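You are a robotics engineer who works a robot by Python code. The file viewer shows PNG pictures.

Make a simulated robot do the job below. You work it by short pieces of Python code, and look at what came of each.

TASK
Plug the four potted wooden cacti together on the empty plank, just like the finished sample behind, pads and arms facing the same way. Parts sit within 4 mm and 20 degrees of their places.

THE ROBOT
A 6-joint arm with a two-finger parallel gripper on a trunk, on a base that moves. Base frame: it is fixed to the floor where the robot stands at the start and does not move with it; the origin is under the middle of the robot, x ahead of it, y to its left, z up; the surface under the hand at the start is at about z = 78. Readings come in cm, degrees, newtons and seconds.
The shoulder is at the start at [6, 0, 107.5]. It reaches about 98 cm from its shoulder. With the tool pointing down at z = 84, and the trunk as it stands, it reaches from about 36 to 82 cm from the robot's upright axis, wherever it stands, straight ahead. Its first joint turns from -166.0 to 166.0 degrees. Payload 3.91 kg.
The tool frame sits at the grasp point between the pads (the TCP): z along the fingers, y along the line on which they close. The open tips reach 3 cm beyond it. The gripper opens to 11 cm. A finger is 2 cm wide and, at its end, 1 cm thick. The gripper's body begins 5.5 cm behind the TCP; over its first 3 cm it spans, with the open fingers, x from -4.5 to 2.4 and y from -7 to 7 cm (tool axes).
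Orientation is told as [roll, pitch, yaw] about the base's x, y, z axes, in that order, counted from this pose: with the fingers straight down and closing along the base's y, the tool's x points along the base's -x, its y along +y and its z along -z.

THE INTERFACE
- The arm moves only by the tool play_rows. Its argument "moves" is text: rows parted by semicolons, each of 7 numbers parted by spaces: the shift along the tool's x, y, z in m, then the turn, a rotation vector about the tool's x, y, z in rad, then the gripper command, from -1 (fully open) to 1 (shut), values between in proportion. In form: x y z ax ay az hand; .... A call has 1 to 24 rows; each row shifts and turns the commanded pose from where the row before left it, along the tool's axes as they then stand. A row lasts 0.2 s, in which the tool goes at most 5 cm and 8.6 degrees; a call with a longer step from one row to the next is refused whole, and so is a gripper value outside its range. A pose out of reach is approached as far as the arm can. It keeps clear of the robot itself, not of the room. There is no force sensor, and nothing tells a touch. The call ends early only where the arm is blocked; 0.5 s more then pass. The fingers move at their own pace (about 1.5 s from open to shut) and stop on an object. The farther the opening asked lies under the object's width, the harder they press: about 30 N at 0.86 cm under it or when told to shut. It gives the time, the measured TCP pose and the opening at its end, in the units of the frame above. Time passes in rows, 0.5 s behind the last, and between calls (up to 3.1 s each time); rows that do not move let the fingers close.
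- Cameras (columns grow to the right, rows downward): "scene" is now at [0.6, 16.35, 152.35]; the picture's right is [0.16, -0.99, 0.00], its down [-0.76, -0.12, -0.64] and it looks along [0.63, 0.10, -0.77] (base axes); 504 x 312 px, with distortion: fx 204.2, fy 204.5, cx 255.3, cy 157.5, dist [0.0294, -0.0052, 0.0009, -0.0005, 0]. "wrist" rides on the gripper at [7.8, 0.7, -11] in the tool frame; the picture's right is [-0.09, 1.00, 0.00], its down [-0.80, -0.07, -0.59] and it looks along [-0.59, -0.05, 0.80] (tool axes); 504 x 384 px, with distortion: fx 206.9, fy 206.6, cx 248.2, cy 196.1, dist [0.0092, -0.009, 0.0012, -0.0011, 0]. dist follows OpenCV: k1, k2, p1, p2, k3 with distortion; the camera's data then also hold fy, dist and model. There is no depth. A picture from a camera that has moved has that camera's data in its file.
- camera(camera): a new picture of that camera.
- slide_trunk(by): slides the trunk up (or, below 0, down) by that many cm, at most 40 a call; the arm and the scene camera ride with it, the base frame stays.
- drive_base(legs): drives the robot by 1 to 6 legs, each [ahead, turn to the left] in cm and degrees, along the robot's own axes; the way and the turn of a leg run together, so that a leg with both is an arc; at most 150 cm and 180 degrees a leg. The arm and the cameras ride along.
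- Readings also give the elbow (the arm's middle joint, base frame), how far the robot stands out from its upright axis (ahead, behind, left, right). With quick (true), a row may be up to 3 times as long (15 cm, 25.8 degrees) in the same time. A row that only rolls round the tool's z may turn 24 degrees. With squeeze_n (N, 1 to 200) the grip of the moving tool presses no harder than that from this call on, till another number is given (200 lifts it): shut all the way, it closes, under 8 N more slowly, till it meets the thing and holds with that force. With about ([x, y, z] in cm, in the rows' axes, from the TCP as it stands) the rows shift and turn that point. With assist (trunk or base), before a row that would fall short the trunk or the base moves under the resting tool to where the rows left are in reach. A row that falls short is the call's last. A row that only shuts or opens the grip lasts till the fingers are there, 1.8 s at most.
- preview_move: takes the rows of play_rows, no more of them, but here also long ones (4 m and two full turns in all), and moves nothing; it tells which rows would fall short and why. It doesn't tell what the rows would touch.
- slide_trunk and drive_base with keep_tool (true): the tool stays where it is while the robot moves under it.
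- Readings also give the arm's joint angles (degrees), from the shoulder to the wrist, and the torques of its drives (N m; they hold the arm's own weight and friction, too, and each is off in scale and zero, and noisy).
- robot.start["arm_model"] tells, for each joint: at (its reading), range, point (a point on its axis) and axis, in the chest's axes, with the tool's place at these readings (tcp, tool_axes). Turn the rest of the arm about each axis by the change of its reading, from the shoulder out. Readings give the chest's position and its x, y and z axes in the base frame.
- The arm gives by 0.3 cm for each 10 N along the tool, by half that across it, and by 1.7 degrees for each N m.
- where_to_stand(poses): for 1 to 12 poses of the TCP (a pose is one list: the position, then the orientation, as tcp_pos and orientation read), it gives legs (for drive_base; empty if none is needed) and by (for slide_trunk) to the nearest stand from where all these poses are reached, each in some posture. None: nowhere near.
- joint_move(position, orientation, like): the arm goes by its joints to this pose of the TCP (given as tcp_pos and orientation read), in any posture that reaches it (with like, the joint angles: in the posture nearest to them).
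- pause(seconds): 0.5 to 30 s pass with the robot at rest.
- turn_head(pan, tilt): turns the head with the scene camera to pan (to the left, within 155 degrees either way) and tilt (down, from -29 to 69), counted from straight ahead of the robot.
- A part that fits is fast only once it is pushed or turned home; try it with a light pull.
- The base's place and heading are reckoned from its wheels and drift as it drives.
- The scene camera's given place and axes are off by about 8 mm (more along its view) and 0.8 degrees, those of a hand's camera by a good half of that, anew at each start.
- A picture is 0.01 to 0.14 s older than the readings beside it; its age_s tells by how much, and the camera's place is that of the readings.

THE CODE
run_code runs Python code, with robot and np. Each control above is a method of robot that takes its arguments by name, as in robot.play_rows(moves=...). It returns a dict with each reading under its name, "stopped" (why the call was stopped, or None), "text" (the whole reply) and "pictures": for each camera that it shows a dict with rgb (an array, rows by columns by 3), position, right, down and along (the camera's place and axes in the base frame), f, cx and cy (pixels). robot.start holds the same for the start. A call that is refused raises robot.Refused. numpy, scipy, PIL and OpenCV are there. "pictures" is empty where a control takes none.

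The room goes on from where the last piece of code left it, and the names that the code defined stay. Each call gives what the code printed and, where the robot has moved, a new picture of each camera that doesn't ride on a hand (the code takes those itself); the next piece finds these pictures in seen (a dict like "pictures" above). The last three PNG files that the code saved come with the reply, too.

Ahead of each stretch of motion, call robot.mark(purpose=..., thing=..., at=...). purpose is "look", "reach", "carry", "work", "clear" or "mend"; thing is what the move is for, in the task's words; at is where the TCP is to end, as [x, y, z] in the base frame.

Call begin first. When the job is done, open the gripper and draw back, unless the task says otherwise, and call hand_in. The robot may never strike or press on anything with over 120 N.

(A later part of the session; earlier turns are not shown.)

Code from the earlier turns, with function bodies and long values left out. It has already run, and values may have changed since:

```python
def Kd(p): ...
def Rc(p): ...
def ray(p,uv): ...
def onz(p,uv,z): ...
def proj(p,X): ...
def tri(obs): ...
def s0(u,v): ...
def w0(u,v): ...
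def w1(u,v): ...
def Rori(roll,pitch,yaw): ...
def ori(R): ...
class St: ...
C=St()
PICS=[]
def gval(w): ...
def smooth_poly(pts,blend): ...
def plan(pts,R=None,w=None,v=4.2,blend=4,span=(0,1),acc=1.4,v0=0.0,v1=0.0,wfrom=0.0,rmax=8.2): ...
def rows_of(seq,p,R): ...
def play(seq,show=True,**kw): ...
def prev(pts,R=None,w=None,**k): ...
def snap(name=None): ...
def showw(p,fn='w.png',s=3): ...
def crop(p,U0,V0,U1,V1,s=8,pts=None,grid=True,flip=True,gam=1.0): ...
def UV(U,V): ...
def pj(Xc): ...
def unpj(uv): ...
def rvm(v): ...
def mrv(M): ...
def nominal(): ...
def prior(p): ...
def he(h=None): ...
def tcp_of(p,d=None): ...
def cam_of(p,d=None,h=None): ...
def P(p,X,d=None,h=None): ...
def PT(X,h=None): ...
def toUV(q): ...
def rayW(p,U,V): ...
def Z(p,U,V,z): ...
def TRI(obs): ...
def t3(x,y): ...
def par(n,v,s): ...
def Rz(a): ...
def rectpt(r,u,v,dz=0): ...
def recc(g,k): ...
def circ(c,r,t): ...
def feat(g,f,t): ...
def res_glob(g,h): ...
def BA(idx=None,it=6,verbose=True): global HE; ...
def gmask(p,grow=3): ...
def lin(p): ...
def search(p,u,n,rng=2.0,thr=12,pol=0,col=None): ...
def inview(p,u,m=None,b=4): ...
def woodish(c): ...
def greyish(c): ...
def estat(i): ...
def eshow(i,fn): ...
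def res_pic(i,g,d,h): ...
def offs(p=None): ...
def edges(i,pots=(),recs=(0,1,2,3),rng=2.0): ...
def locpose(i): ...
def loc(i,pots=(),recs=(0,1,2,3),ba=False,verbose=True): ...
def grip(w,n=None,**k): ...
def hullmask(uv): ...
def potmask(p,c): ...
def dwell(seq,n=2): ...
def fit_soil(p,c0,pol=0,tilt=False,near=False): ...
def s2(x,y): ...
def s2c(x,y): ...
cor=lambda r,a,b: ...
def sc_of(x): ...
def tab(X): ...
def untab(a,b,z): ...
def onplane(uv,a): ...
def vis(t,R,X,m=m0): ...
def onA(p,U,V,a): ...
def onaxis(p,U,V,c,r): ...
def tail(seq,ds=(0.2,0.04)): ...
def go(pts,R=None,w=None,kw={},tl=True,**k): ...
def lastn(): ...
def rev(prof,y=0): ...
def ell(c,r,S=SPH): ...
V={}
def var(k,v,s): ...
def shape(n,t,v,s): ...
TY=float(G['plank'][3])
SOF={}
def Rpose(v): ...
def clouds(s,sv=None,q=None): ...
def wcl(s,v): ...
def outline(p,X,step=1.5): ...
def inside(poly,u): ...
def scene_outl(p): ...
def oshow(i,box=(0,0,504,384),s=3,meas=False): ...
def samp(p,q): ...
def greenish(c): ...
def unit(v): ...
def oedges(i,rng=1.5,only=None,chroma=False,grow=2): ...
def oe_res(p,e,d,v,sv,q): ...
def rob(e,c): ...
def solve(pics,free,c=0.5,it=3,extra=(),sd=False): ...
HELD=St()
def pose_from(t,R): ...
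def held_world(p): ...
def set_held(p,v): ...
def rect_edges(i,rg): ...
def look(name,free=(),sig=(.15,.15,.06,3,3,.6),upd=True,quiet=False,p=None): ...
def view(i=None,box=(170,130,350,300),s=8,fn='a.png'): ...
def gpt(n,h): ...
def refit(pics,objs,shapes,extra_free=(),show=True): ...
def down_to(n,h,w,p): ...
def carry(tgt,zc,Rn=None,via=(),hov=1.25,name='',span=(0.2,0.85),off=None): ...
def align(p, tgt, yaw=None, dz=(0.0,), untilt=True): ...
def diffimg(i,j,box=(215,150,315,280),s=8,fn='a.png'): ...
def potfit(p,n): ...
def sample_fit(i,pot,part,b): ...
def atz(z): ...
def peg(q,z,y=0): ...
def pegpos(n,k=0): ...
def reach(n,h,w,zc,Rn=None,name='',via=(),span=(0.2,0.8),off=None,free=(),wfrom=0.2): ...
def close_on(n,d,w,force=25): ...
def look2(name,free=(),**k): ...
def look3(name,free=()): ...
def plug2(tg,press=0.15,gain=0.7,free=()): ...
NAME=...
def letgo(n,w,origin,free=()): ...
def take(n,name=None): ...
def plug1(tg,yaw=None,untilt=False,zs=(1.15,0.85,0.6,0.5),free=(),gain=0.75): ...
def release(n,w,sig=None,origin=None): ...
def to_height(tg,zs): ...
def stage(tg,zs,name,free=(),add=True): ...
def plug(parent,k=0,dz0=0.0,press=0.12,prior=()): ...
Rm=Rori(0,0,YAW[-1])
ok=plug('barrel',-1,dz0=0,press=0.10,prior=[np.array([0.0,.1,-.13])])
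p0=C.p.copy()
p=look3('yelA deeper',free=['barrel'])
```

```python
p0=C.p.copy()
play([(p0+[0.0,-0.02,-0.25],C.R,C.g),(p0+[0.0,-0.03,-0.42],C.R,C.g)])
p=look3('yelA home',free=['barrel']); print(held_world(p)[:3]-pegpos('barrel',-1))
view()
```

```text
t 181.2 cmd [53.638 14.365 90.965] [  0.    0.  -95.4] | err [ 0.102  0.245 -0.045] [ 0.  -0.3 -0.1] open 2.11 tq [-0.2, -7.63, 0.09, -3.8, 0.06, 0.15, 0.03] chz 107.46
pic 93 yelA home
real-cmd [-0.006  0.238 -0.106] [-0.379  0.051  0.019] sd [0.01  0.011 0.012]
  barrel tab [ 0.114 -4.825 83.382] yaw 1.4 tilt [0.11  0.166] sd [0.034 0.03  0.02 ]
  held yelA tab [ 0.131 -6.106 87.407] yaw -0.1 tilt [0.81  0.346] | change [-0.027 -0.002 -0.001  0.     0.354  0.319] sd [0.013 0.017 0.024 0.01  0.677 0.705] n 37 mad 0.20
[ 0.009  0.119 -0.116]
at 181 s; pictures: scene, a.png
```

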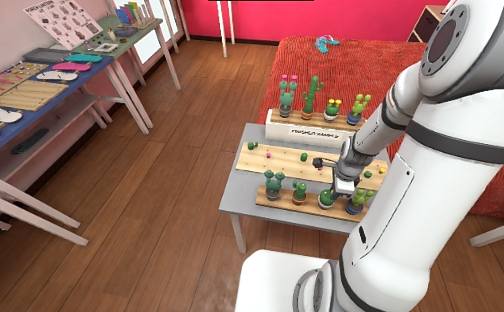

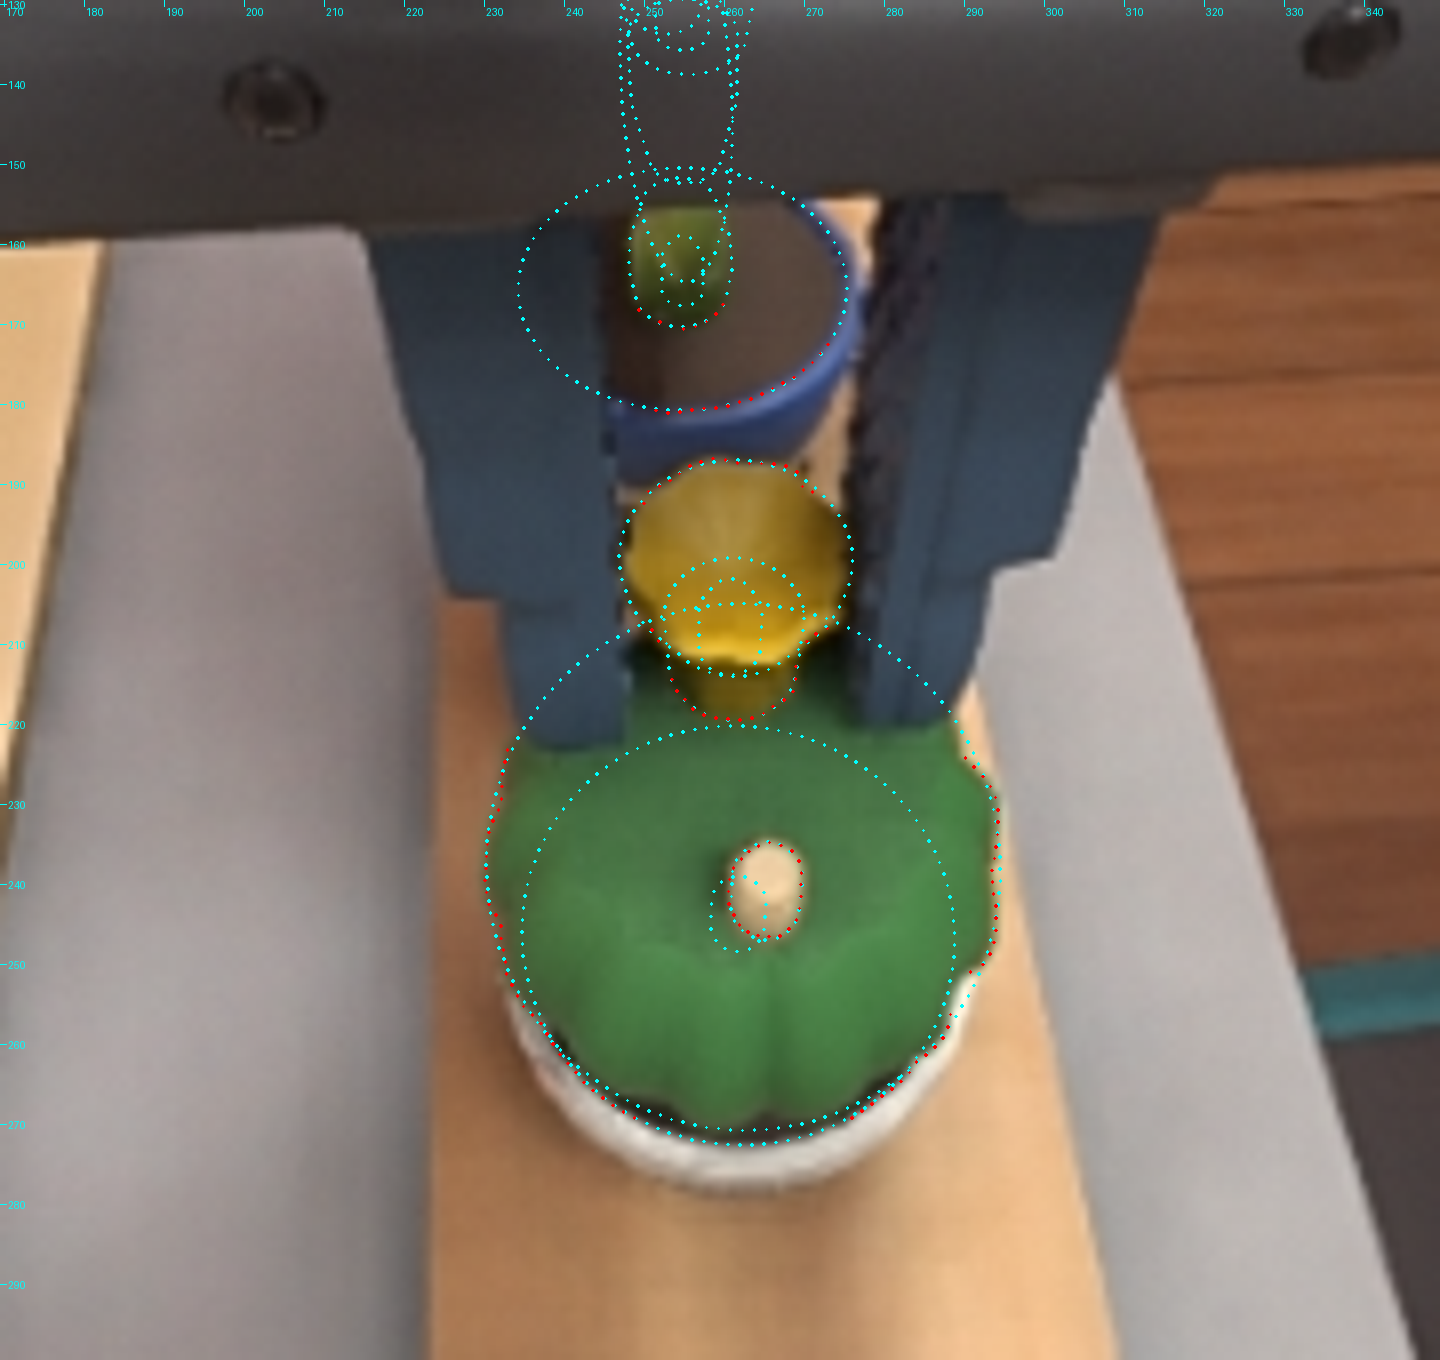

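```python
hw=held_world(PICS[-1])[:3].copy(); print(tab(hw))
p=letgo('yelA',3.6,hw,['barrel'])
view()
```

```text
[ 0.158 -6.102 87.408]
t 181.7 cmd [53.638 14.365 90.965] [  0.    0.  -95.4] | err [ 0.132  0.235 -0.065] [ 0.  -0.3 -0.1] open 3.64 tq [0.02, -8.62, 0.64, -2.81, 0.0, -0.03, -0.03] chz 107.45
pic 94 yelA released
real-cmd [ 0.015  0.215 -0.143] [-0.336 -0.001  0.059] sd [0.009 0.007 0.011]
  yelA tab [ 0.19  -6.206 87.424] yaw -0.1 tilt [ 0.108 -1.09 ] sd [0.015 0.022 0.035]
  barrel tab [ 0.12  -4.858 83.383] yaw 1.2 tilt [0.459 0.386] sd [0.034 0.028 0.019]
at 182 s; pictures: scene, a.png
```

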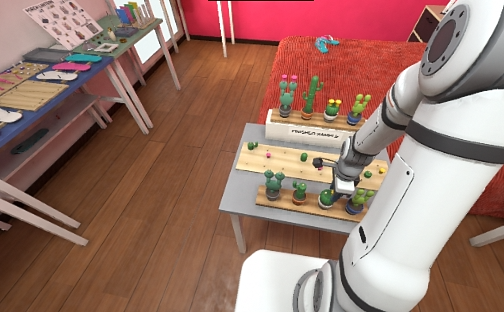

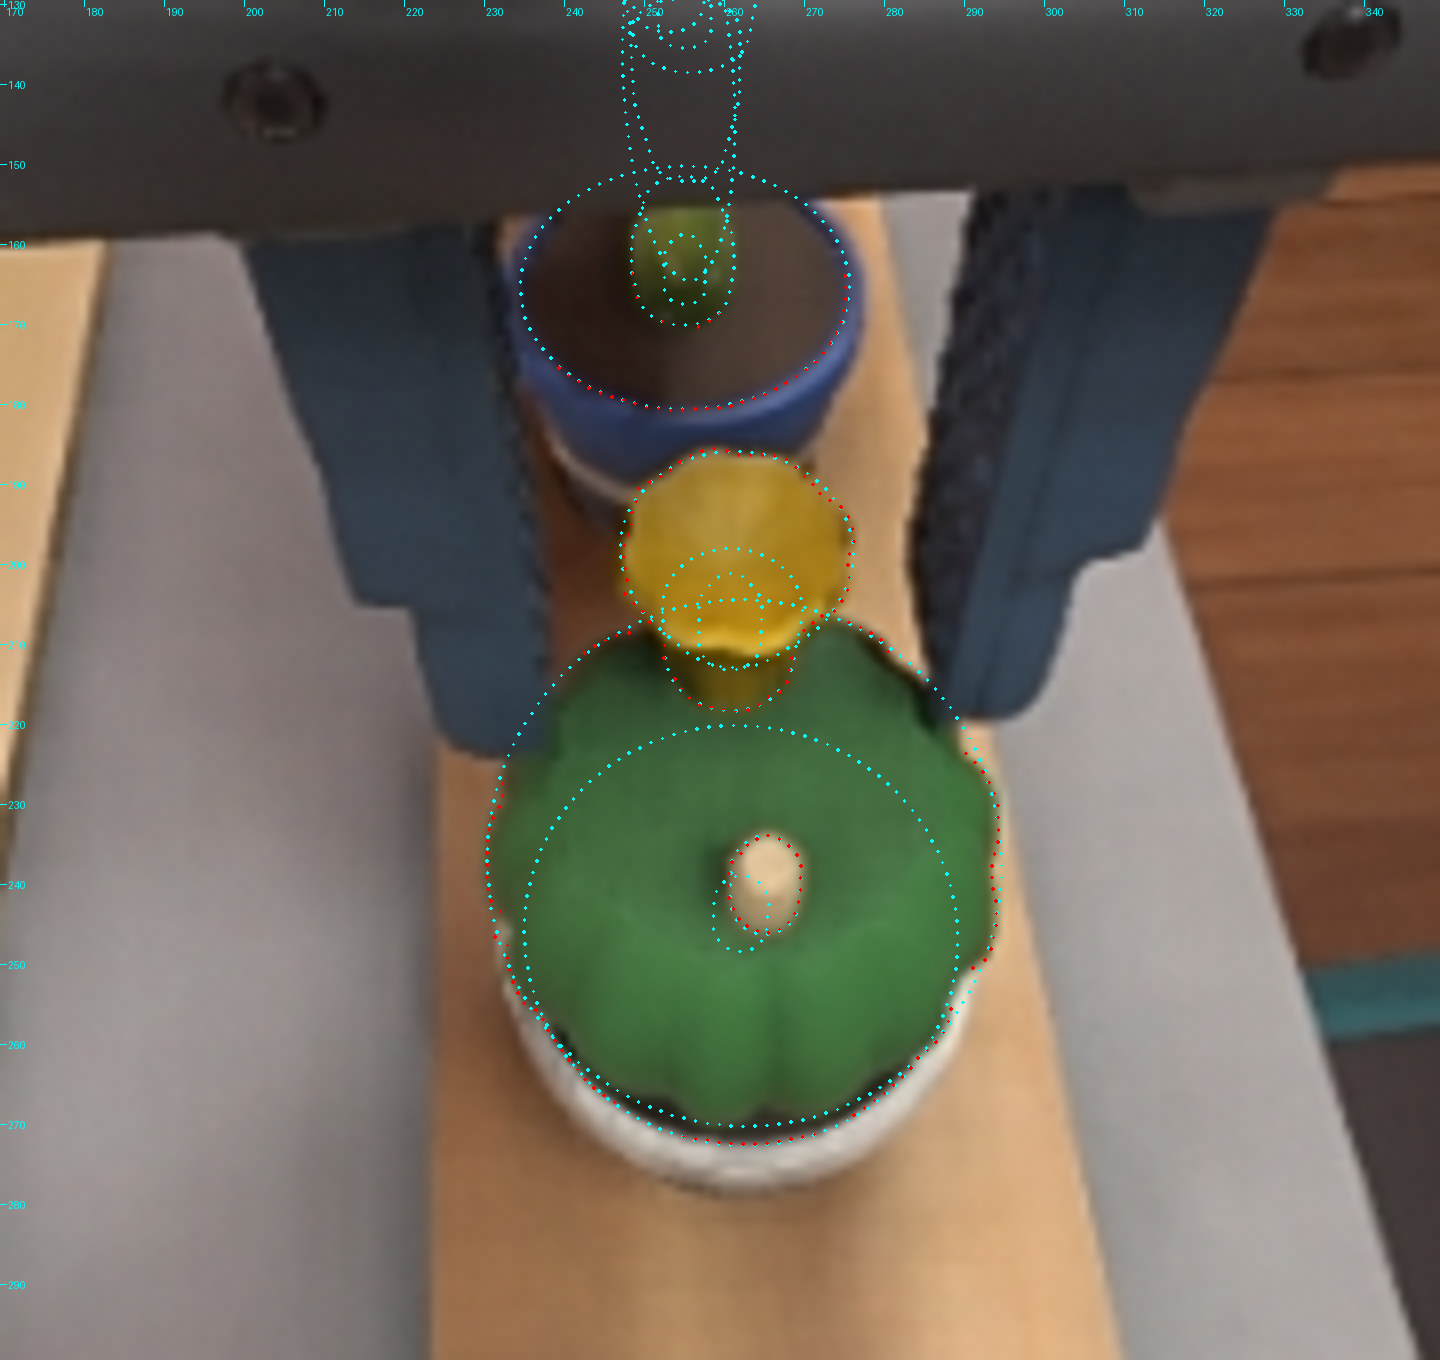

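```python
p,d=reach('yelB',3.5,3.7,93.3,Rm,NAME['yelB'],off=np.array([.05,.08,-.09]),via=[untab(11,-9,94.5)],free=['yelB'])
view()
```

```text
t 185.2 cmd [ 71.282 -10.345  82.272] [  0.    0.  -95.4] | err [-0.072  0.295 -0.032] [ 0.  -0.3  0. ] open 3.64 tq [-0.51, -17.4, -0.05, -4.89, -0.1, -0.06, 0.16] chz 107.45
pic 95 at yelB
real-cmd [-0.064  0.285  0.071] [-0.392 -0.055  0.06 ] sd [0.006 0.007 0.007]
  yelB tab [ 20.138 -29.117  78.683] yaw 0.0 tilt [0. 0.] sd [0.011 0.016 0.019]
to go [ 0.121 -0.222 -0.16 ]
at 185 s; pictures: scene, a.png
```

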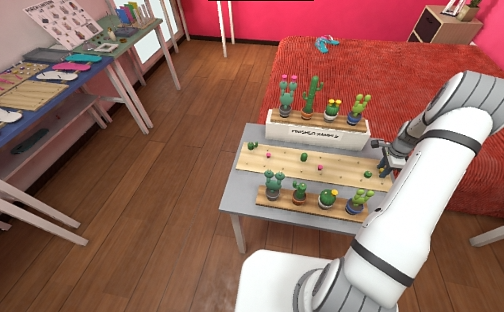

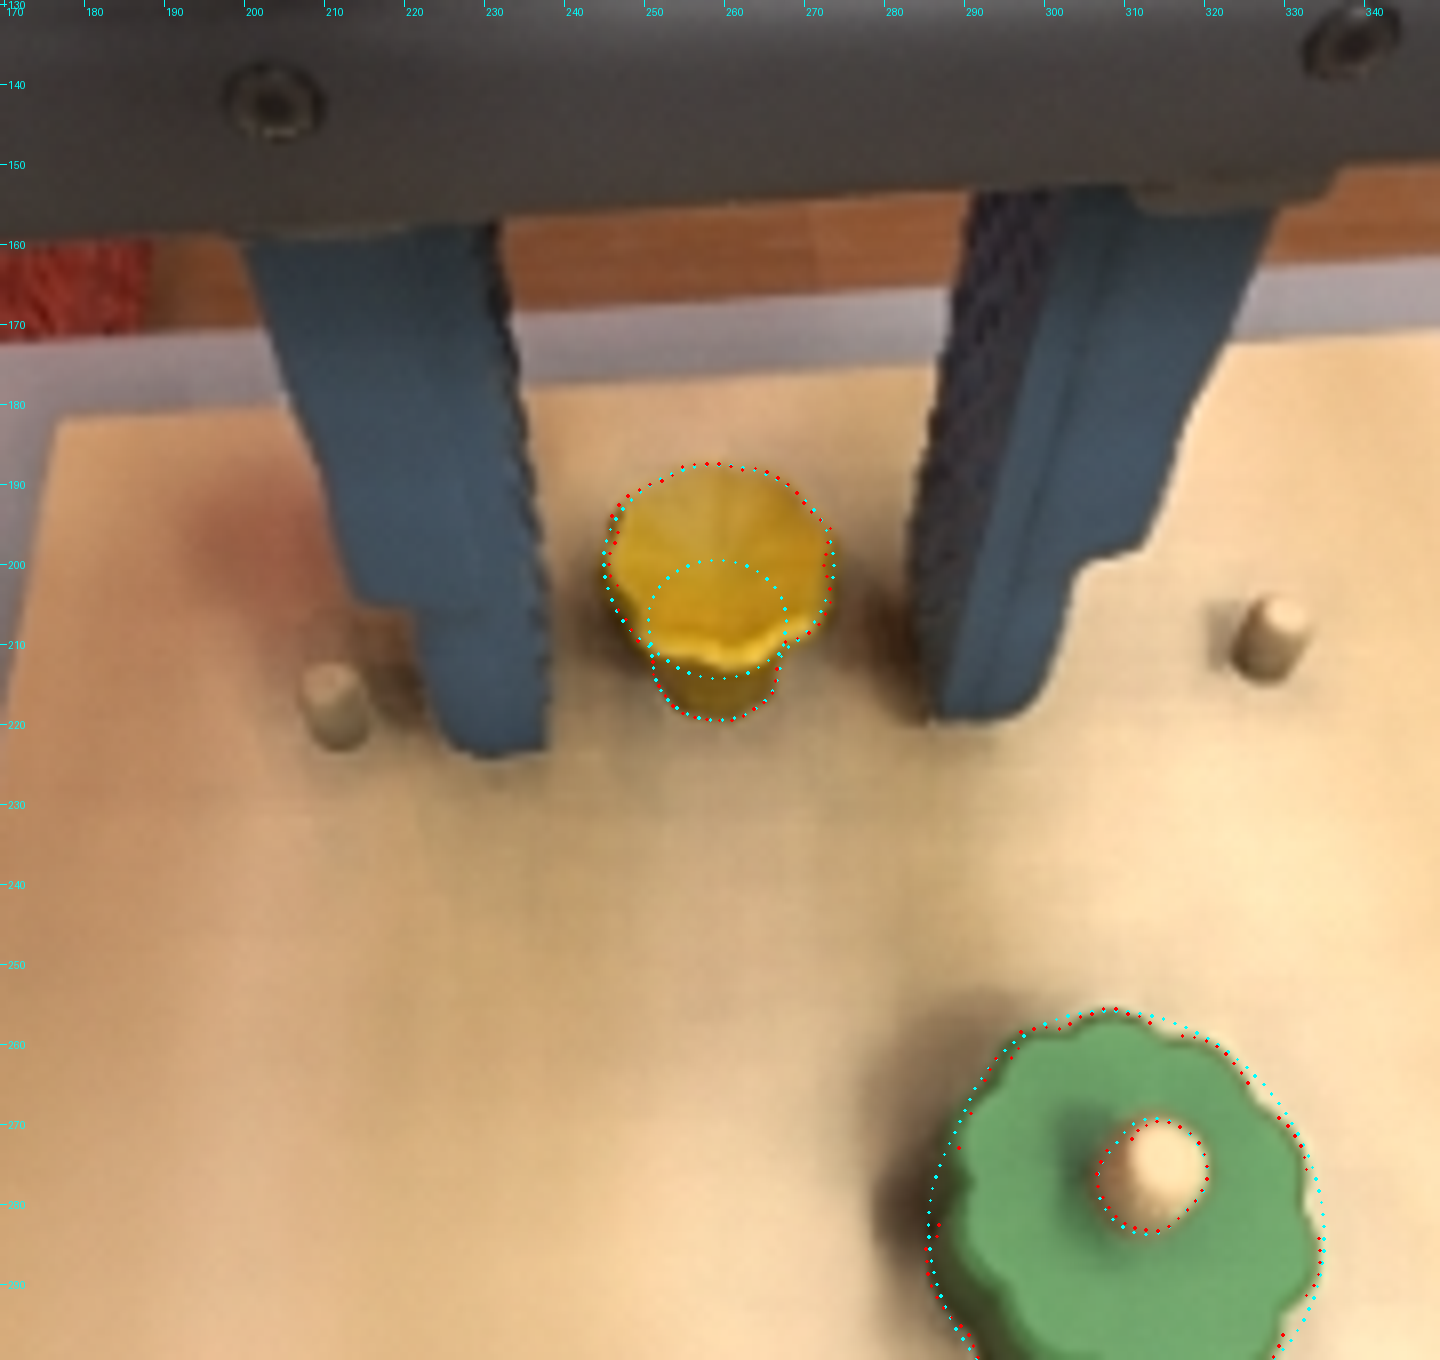

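```python
p=close_on('yelB',d*[.7,.7,0.4],3.0,force=15)
print(HELD.t, HELD.R)
view()
print(V['s_barrel'] if 's_barrel' in V else SOF['barrel'], V['barrel1'])
print([ (i,PICS[i].get('name')) for i in range(len(PICS)) if PICS[i].get('state',{}).get('barrel')=='barrel1'][:60])
```

```text
t 186.5 cmd [ 71.366 -10.5    82.208] [  0.    0.  -95.4] | err [ 0.104  0.23  -0.068] [-0.1 -0.3 -0.1] open 2.17 tq [0.04, -17.3, 0.6, -4.16, -0.05, 0.1, 0.13] chz 107.46
pic 96 yelB gripped
in hand before [-0.012  0.115  3.514]
real-cmd [-0.073  0.255 -0.012] [-0.331  0.066  0.041] sd [0.006 0.007 0.007]
  held yelB tab [ 20.066 -29.099  78.683] yaw 0.0 tilt [0.055 0.341] | change [-0.07   0.025 -0.     0.     0.055  0.342] sd [0.012 0.013 0.014 0.01  0.488 0.506] n 38 mad 0.19
in hand [0.007 0.042 3.514]
[0.007 0.042 3.514] [[-0.001  1.    -0.006]
 [ 1.     0.001  0.005]
 [ 0.005 -0.006 -1.   ]]
[2.737 4.145 1.389 1.5   1.734 0.595] [53.772 15.758 83.383 -4.284  0.459  0.386]
[(48, 'barrel released'), (49, 'at tall'), (50, 'tall gripped'), (51, 'tall over orange'), (52, 'tall entered'), (53, 'tall home'), (54, 'tall released'), (55, 'at armB'), (56, 'armB gripped'), (57, 'armB high'), (58, 'armB hover'), (59, 'armB entered'), (60, 'armB home'), (61, 'armB released'), (62, 'at limeC'), (63, 'limeC gripped'), (64, 'limeC over limeB'), (65, 'limeC hover'), (66, 'limeC entered'), (67, 'limeC home'), (68, 'limeC released'), (69, 'at limeA'), (70, 'limeA gripped'), (71, 'limeA over limeB'), (72, 'limeA entered'), (73, 'limeA home'), (74, 'limeA released'), (75, 'at tealC'), (76, 'tealC gripped'), (77, 'tealC over tealB'), (78, 'tealC entered'), (79, 'tealC home'), (80, 'tealC released'), (81, 'at tealA'), (82, 'tealA gripped'), (83, 'tealA over tealB'), (84, 'tealA entered'), (85, 'tealA home'),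 (86, 'tealA released'), (87, 'at yelA'), (88, 'yelA gripped'), (89, 'yelA over barrel'), (90, 'yelA entered'), (91, 'yelA entered 2'), (92, 'yelA deeper'), (93, 'yelA home'), (94, 'yelA released'), (95, 'at yelB'), (96, 'yelB gripped')]
at 187 s; pictures: scene, a.png
```

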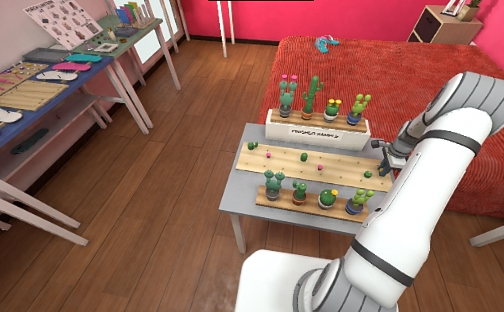

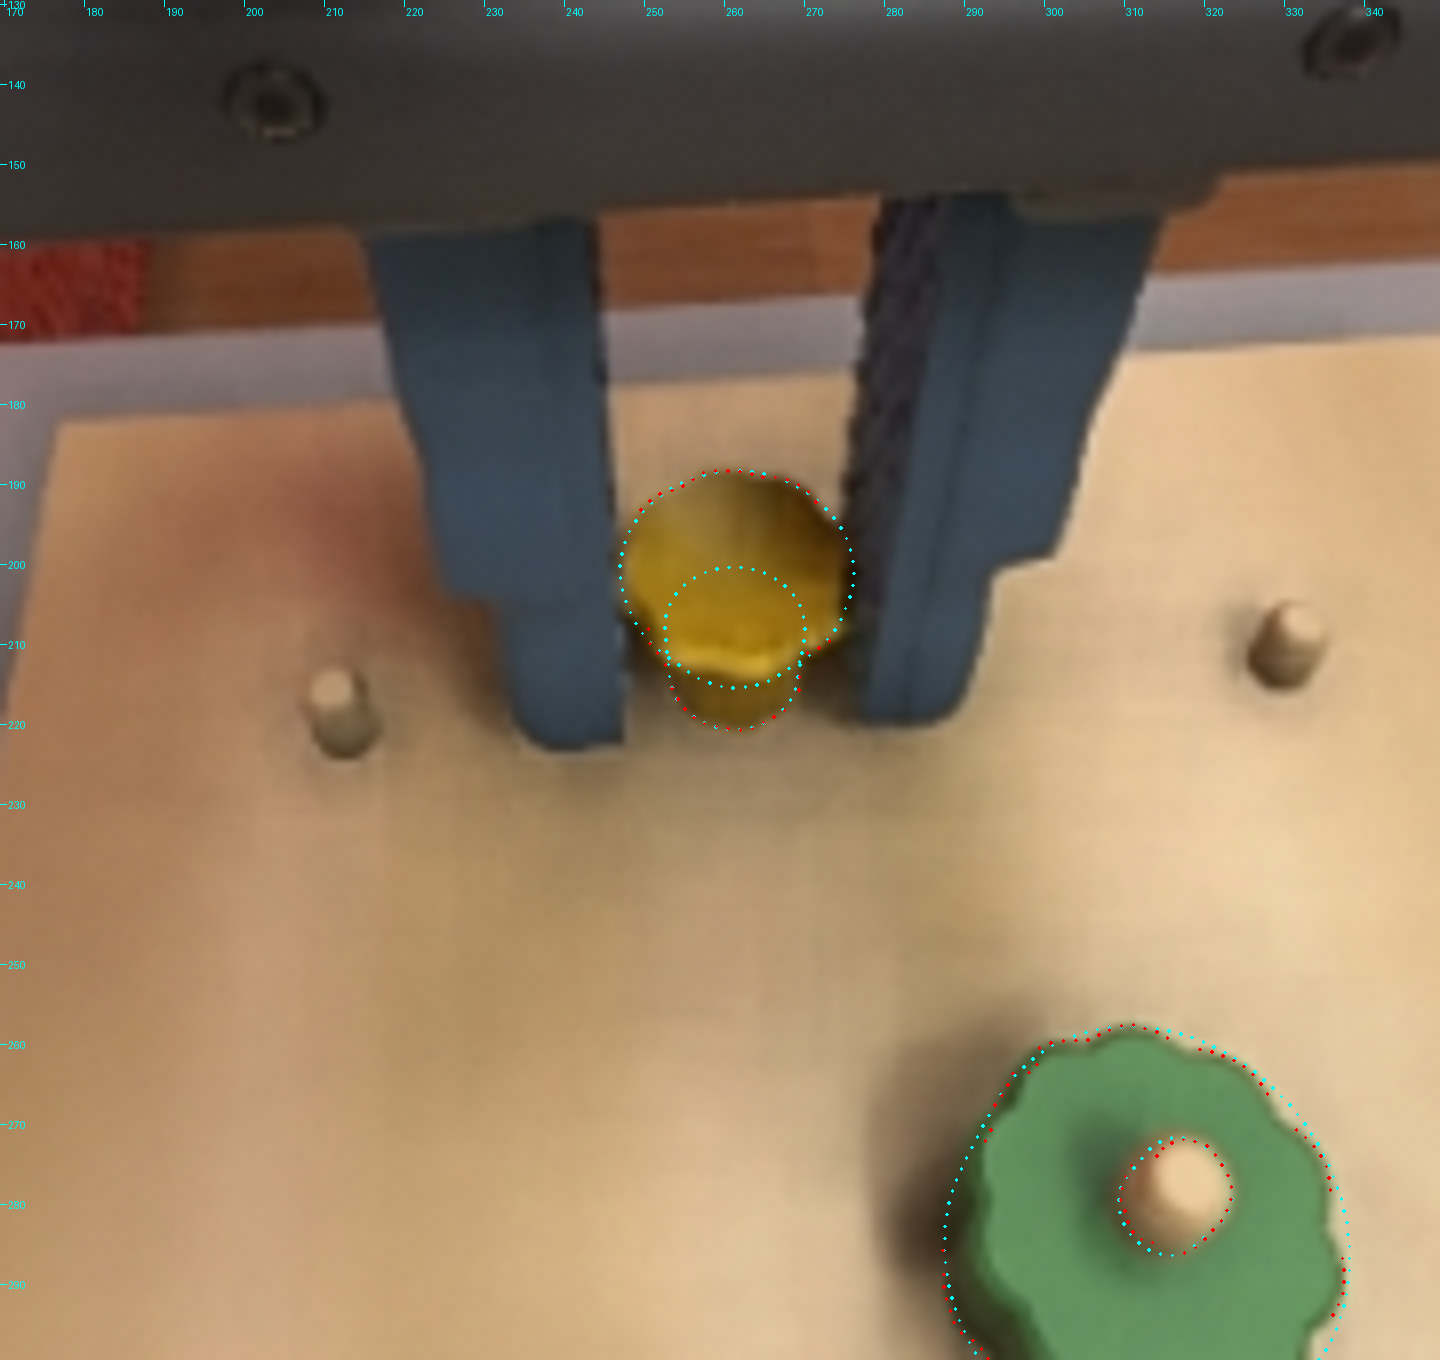

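```python
OFF=np.array([-0.02,.15,-.12])
print(tab(pegpos('barrel',1)))
carry(pegpos('barrel',1)-[0,0,.1],92.0,name=NAME['yelB'],hov=3.4,via=[untab(11,-6,0)],off=OFF)
p=look3('yelB over barrel',free=['barrel']); print(held_world(p)[:3]-pegpos('barrel',1), tab(pegpos('barrel',1)))
view()
```

```text
[ 0.123 -3.499 87.537]
t 190.6 cmd [53.881 16.958 94.471] [  0.    0.  -95.4] | err [ 0.249  0.182 -0.091] [-0.1 -0.3 -0.1] open 2.17 tq [0.03, -7.88, 0.47, -3.65, -0.01, 0.15, 0.17] chz 107.45
pic 97 yelB over barrel
real-cmd [ 0.132  0.211 -0.127] [-0.417  0.115  0.001] sd [0.006 0.006 0.01 ]
  barrel tab [ 0.126 -4.86  83.381] yaw 2.6 tilt [0.313 0.723] sd [0.036 0.036 0.02 ]
  held yelB tab [ 0.274 -3.433 90.829] yaw -0.0 tilt [0.732 0.972] | change [ 0.011  0.016 -0.001  0.     0.763  0.582] sd [0.014 0.018 0.025 0.01  0.653 0.585] n 25 mad 0.17
[0.15  0.026 3.298] [ 0.118 -3.49  87.532]
at 191 s; pictures: scene, a.png
```

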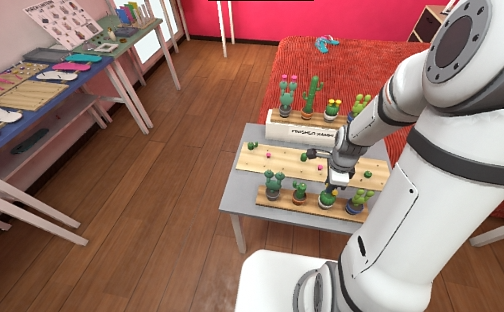

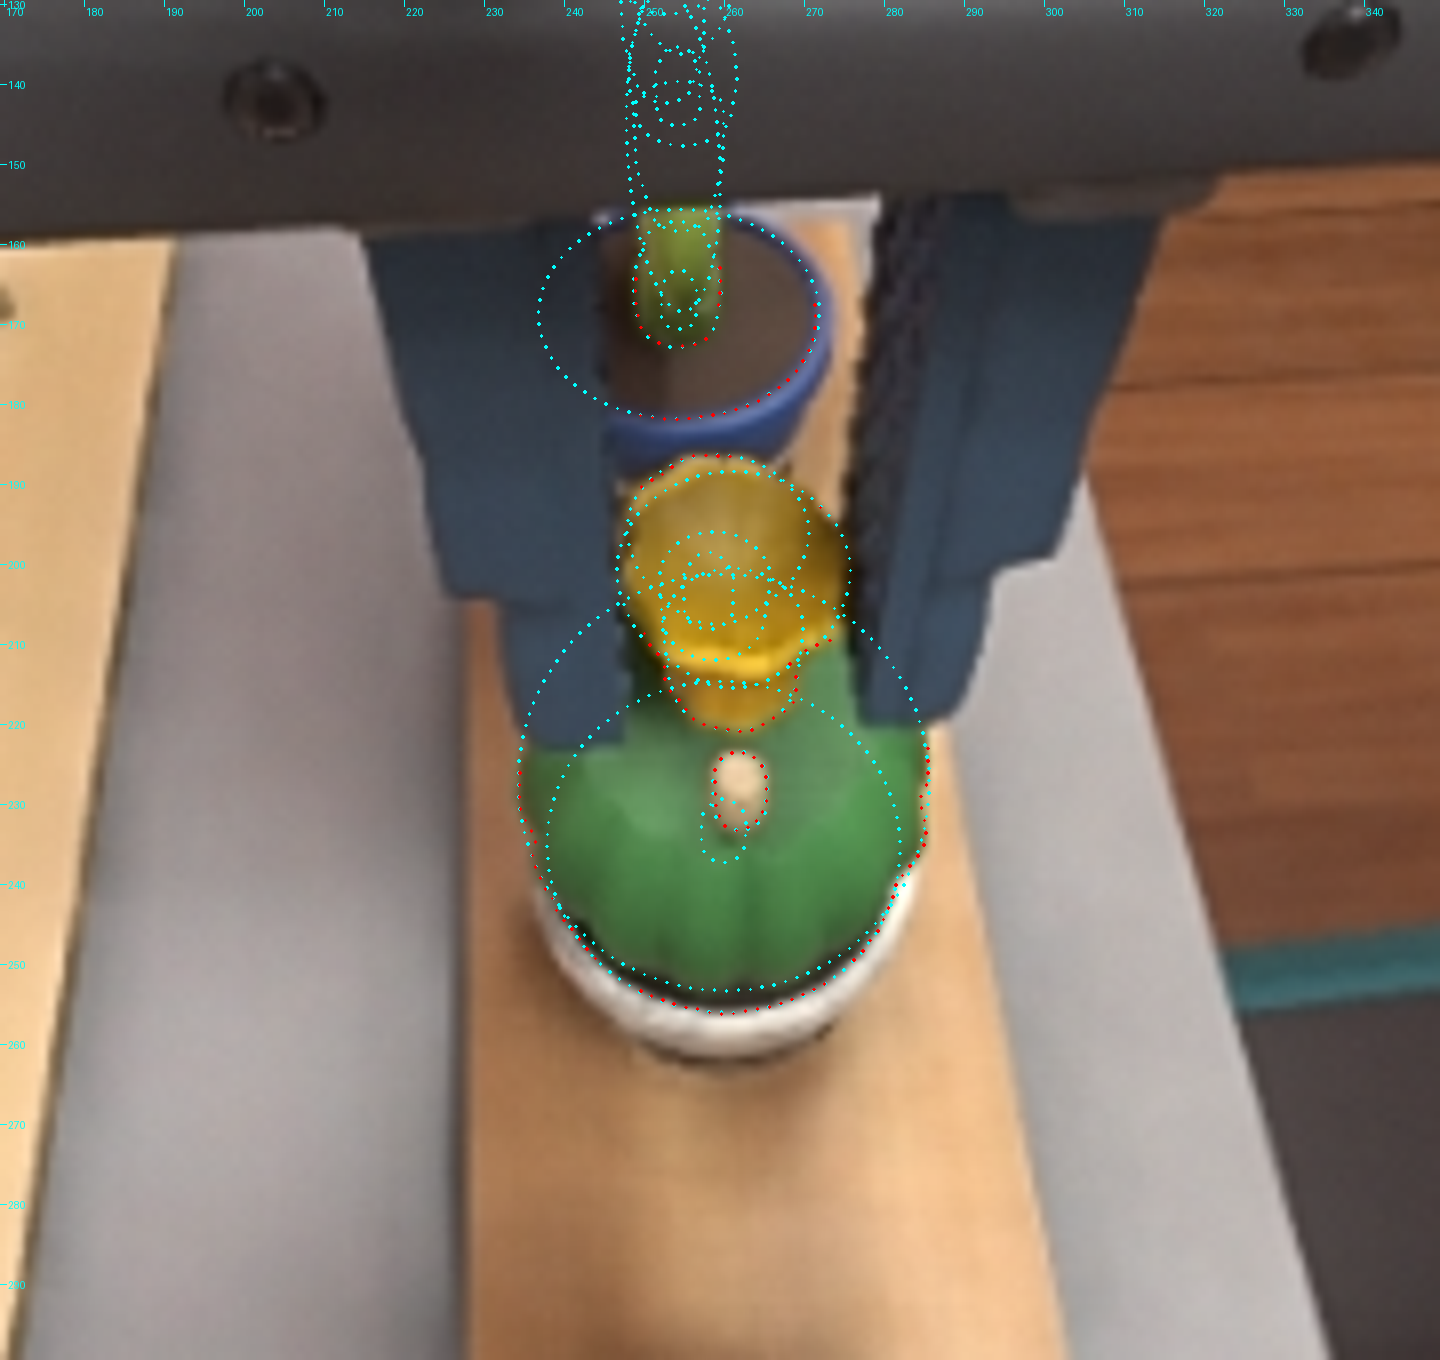

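```python
ok=plug('barrel',1,dz0=-0.1,press=0.08,prior=[np.array([0.0,.14,-.13])]*2)
print(ok)
view()
```

```text
t 191.9 cmd [53.832 16.982 91.673] [  0.    0.  -95.4] | err [ 0.038  0.128 -0.063] [-0.1 -0.3  0. ] open 2.17 tq [0.47, -7.71, 0.69, -2.53, 0.04, 0.09, 0.06] chz 107.45
pic 98 yelB entered
real-cmd [-0.071  0.156 -0.126] [-0.415  0.107  0.035] sd [0.005 0.005 0.01 ]
  barrel tab [ 0.11  -4.864 83.381] yaw 0.6 tilt [-2.238  0.406] sd [0.042 0.043 0.02 ]
  held yelB tab [ 0.018 -3.479 88.043] yaw -0.0 tilt [ 2.727 -3.467] | change [ 0.005  0.025  0.009  0.     2.756 -3.849] sd [0.015 0.019 0.025 0.01  0.694 0.562] n 28 mad 0.18
>> hole - peg [-0.103 -0.005  0.601] z above plan 0.00
t 192.8 cmd [53.853 16.983 90.993] [  0.    0.  -95.4] | err [ 0.027  0.057 -0.063] [-0.1 -0.3 -0.1] open 2.17 tq [-0.04, -8.65, 0.05, -3.18, -0.08, 0.13, 0.11] chz 107.46
pic 99 yelB home
real-cmd [-0.005  0.17  -0.108] [-0.345  0.098  0.008] sd [0.006 0.005 0.01 ]
  barrel tab [ 0.105 -4.849 83.382] yaw 0.4 tilt [-2.902  0.454] sd [0.041 0.042 0.02 ]
  held yelB tab [ 0.095 -3.466 87.382] yaw -0.0 tilt [0.732 0.882] | change [-0.006  0.013  0.01   0.     0.692  0.509] sd [0.014 0.019 0.024 0.01  0.631 0.573] n 26 mad 0.23
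>> hole - peg [-0.015  0.014 -0.061] z above plan 0.02
True
at 193 s; pictures: scene, a.png
```

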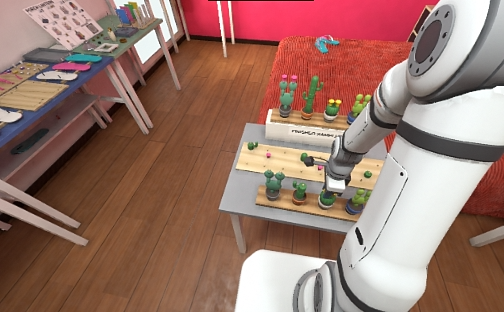

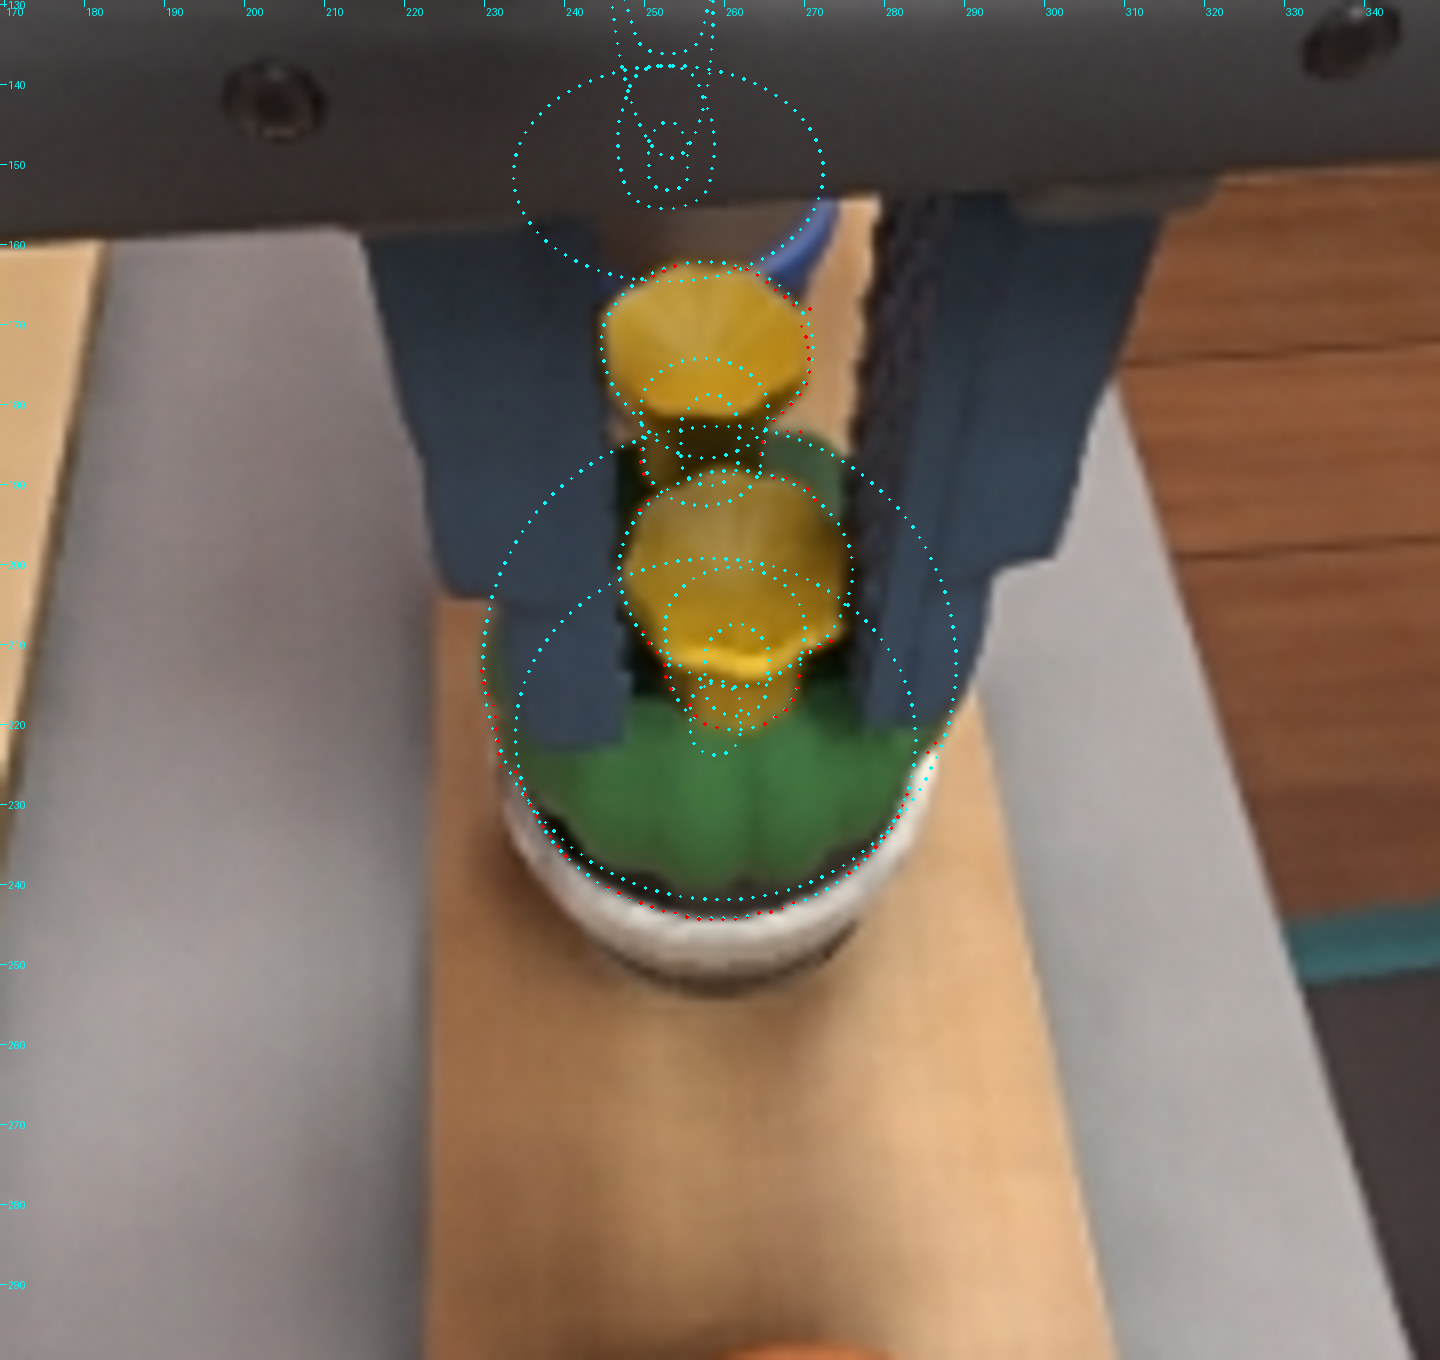

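```python
V['barrel1'][3:]=[TY+1,0,0]
hw=held_world(PICS[-1])[:3].copy(); hw[2]=87.42
p=letgo('yelB',3.6,hw,[])
view(fn='b.png')
p,d=reach('short',3.45,4.3,93.3,Rm,NAME['short'],off=np.array([-.02,.2,-.04]),via=[untab(11,-7,94.5)],free=['short'])
view()
```

```text
t 193.3 cmd [53.853 16.983 90.993] [  0.    0.  -95.4] | err [ 0.027  0.057 -0.093] [-0.1 -0.3 -0.1] open 3.63 tq [0.35, -8.64, 0.5, -2.87, -0.02, 0.09, 0.1] chz 107.45
pic 100 yelB released
real-cmd [-0.008  0.172 -0.137] [-0.339  0.098  0.022] sd [0.005 0.005 0.01 ]
  yelB tab [ 0.106 -3.443 87.414] yaw -0.0 tilt [ 0.347 -0.638] sd [0.015 0.022 0.036]
t 196.5 cmd [69.303 -4.448 82.185] [  0.    0.  -95.4] | err [-0.073  0.118 -0.155] [ 0.  -0.3  0. ] open 4.35 tq [-0.32, -15.61, 0.47, -4.01, -0.02, -0.01, 0.05] chz 107.45
pic 101 at short
real-cmd [-0.091  0.116 -0.078] [-0.427 -0.101  0.051] sd [0.007 0.013 0.006]
  short tab [ 17.52  -23.26   78.686] yaw 0.0 tilt [0. 0.] sd [0.01  0.02  0.019]
to go [0.075 0.129 0.028]
at 197 s; pictures: scene, b.png, a.png
```

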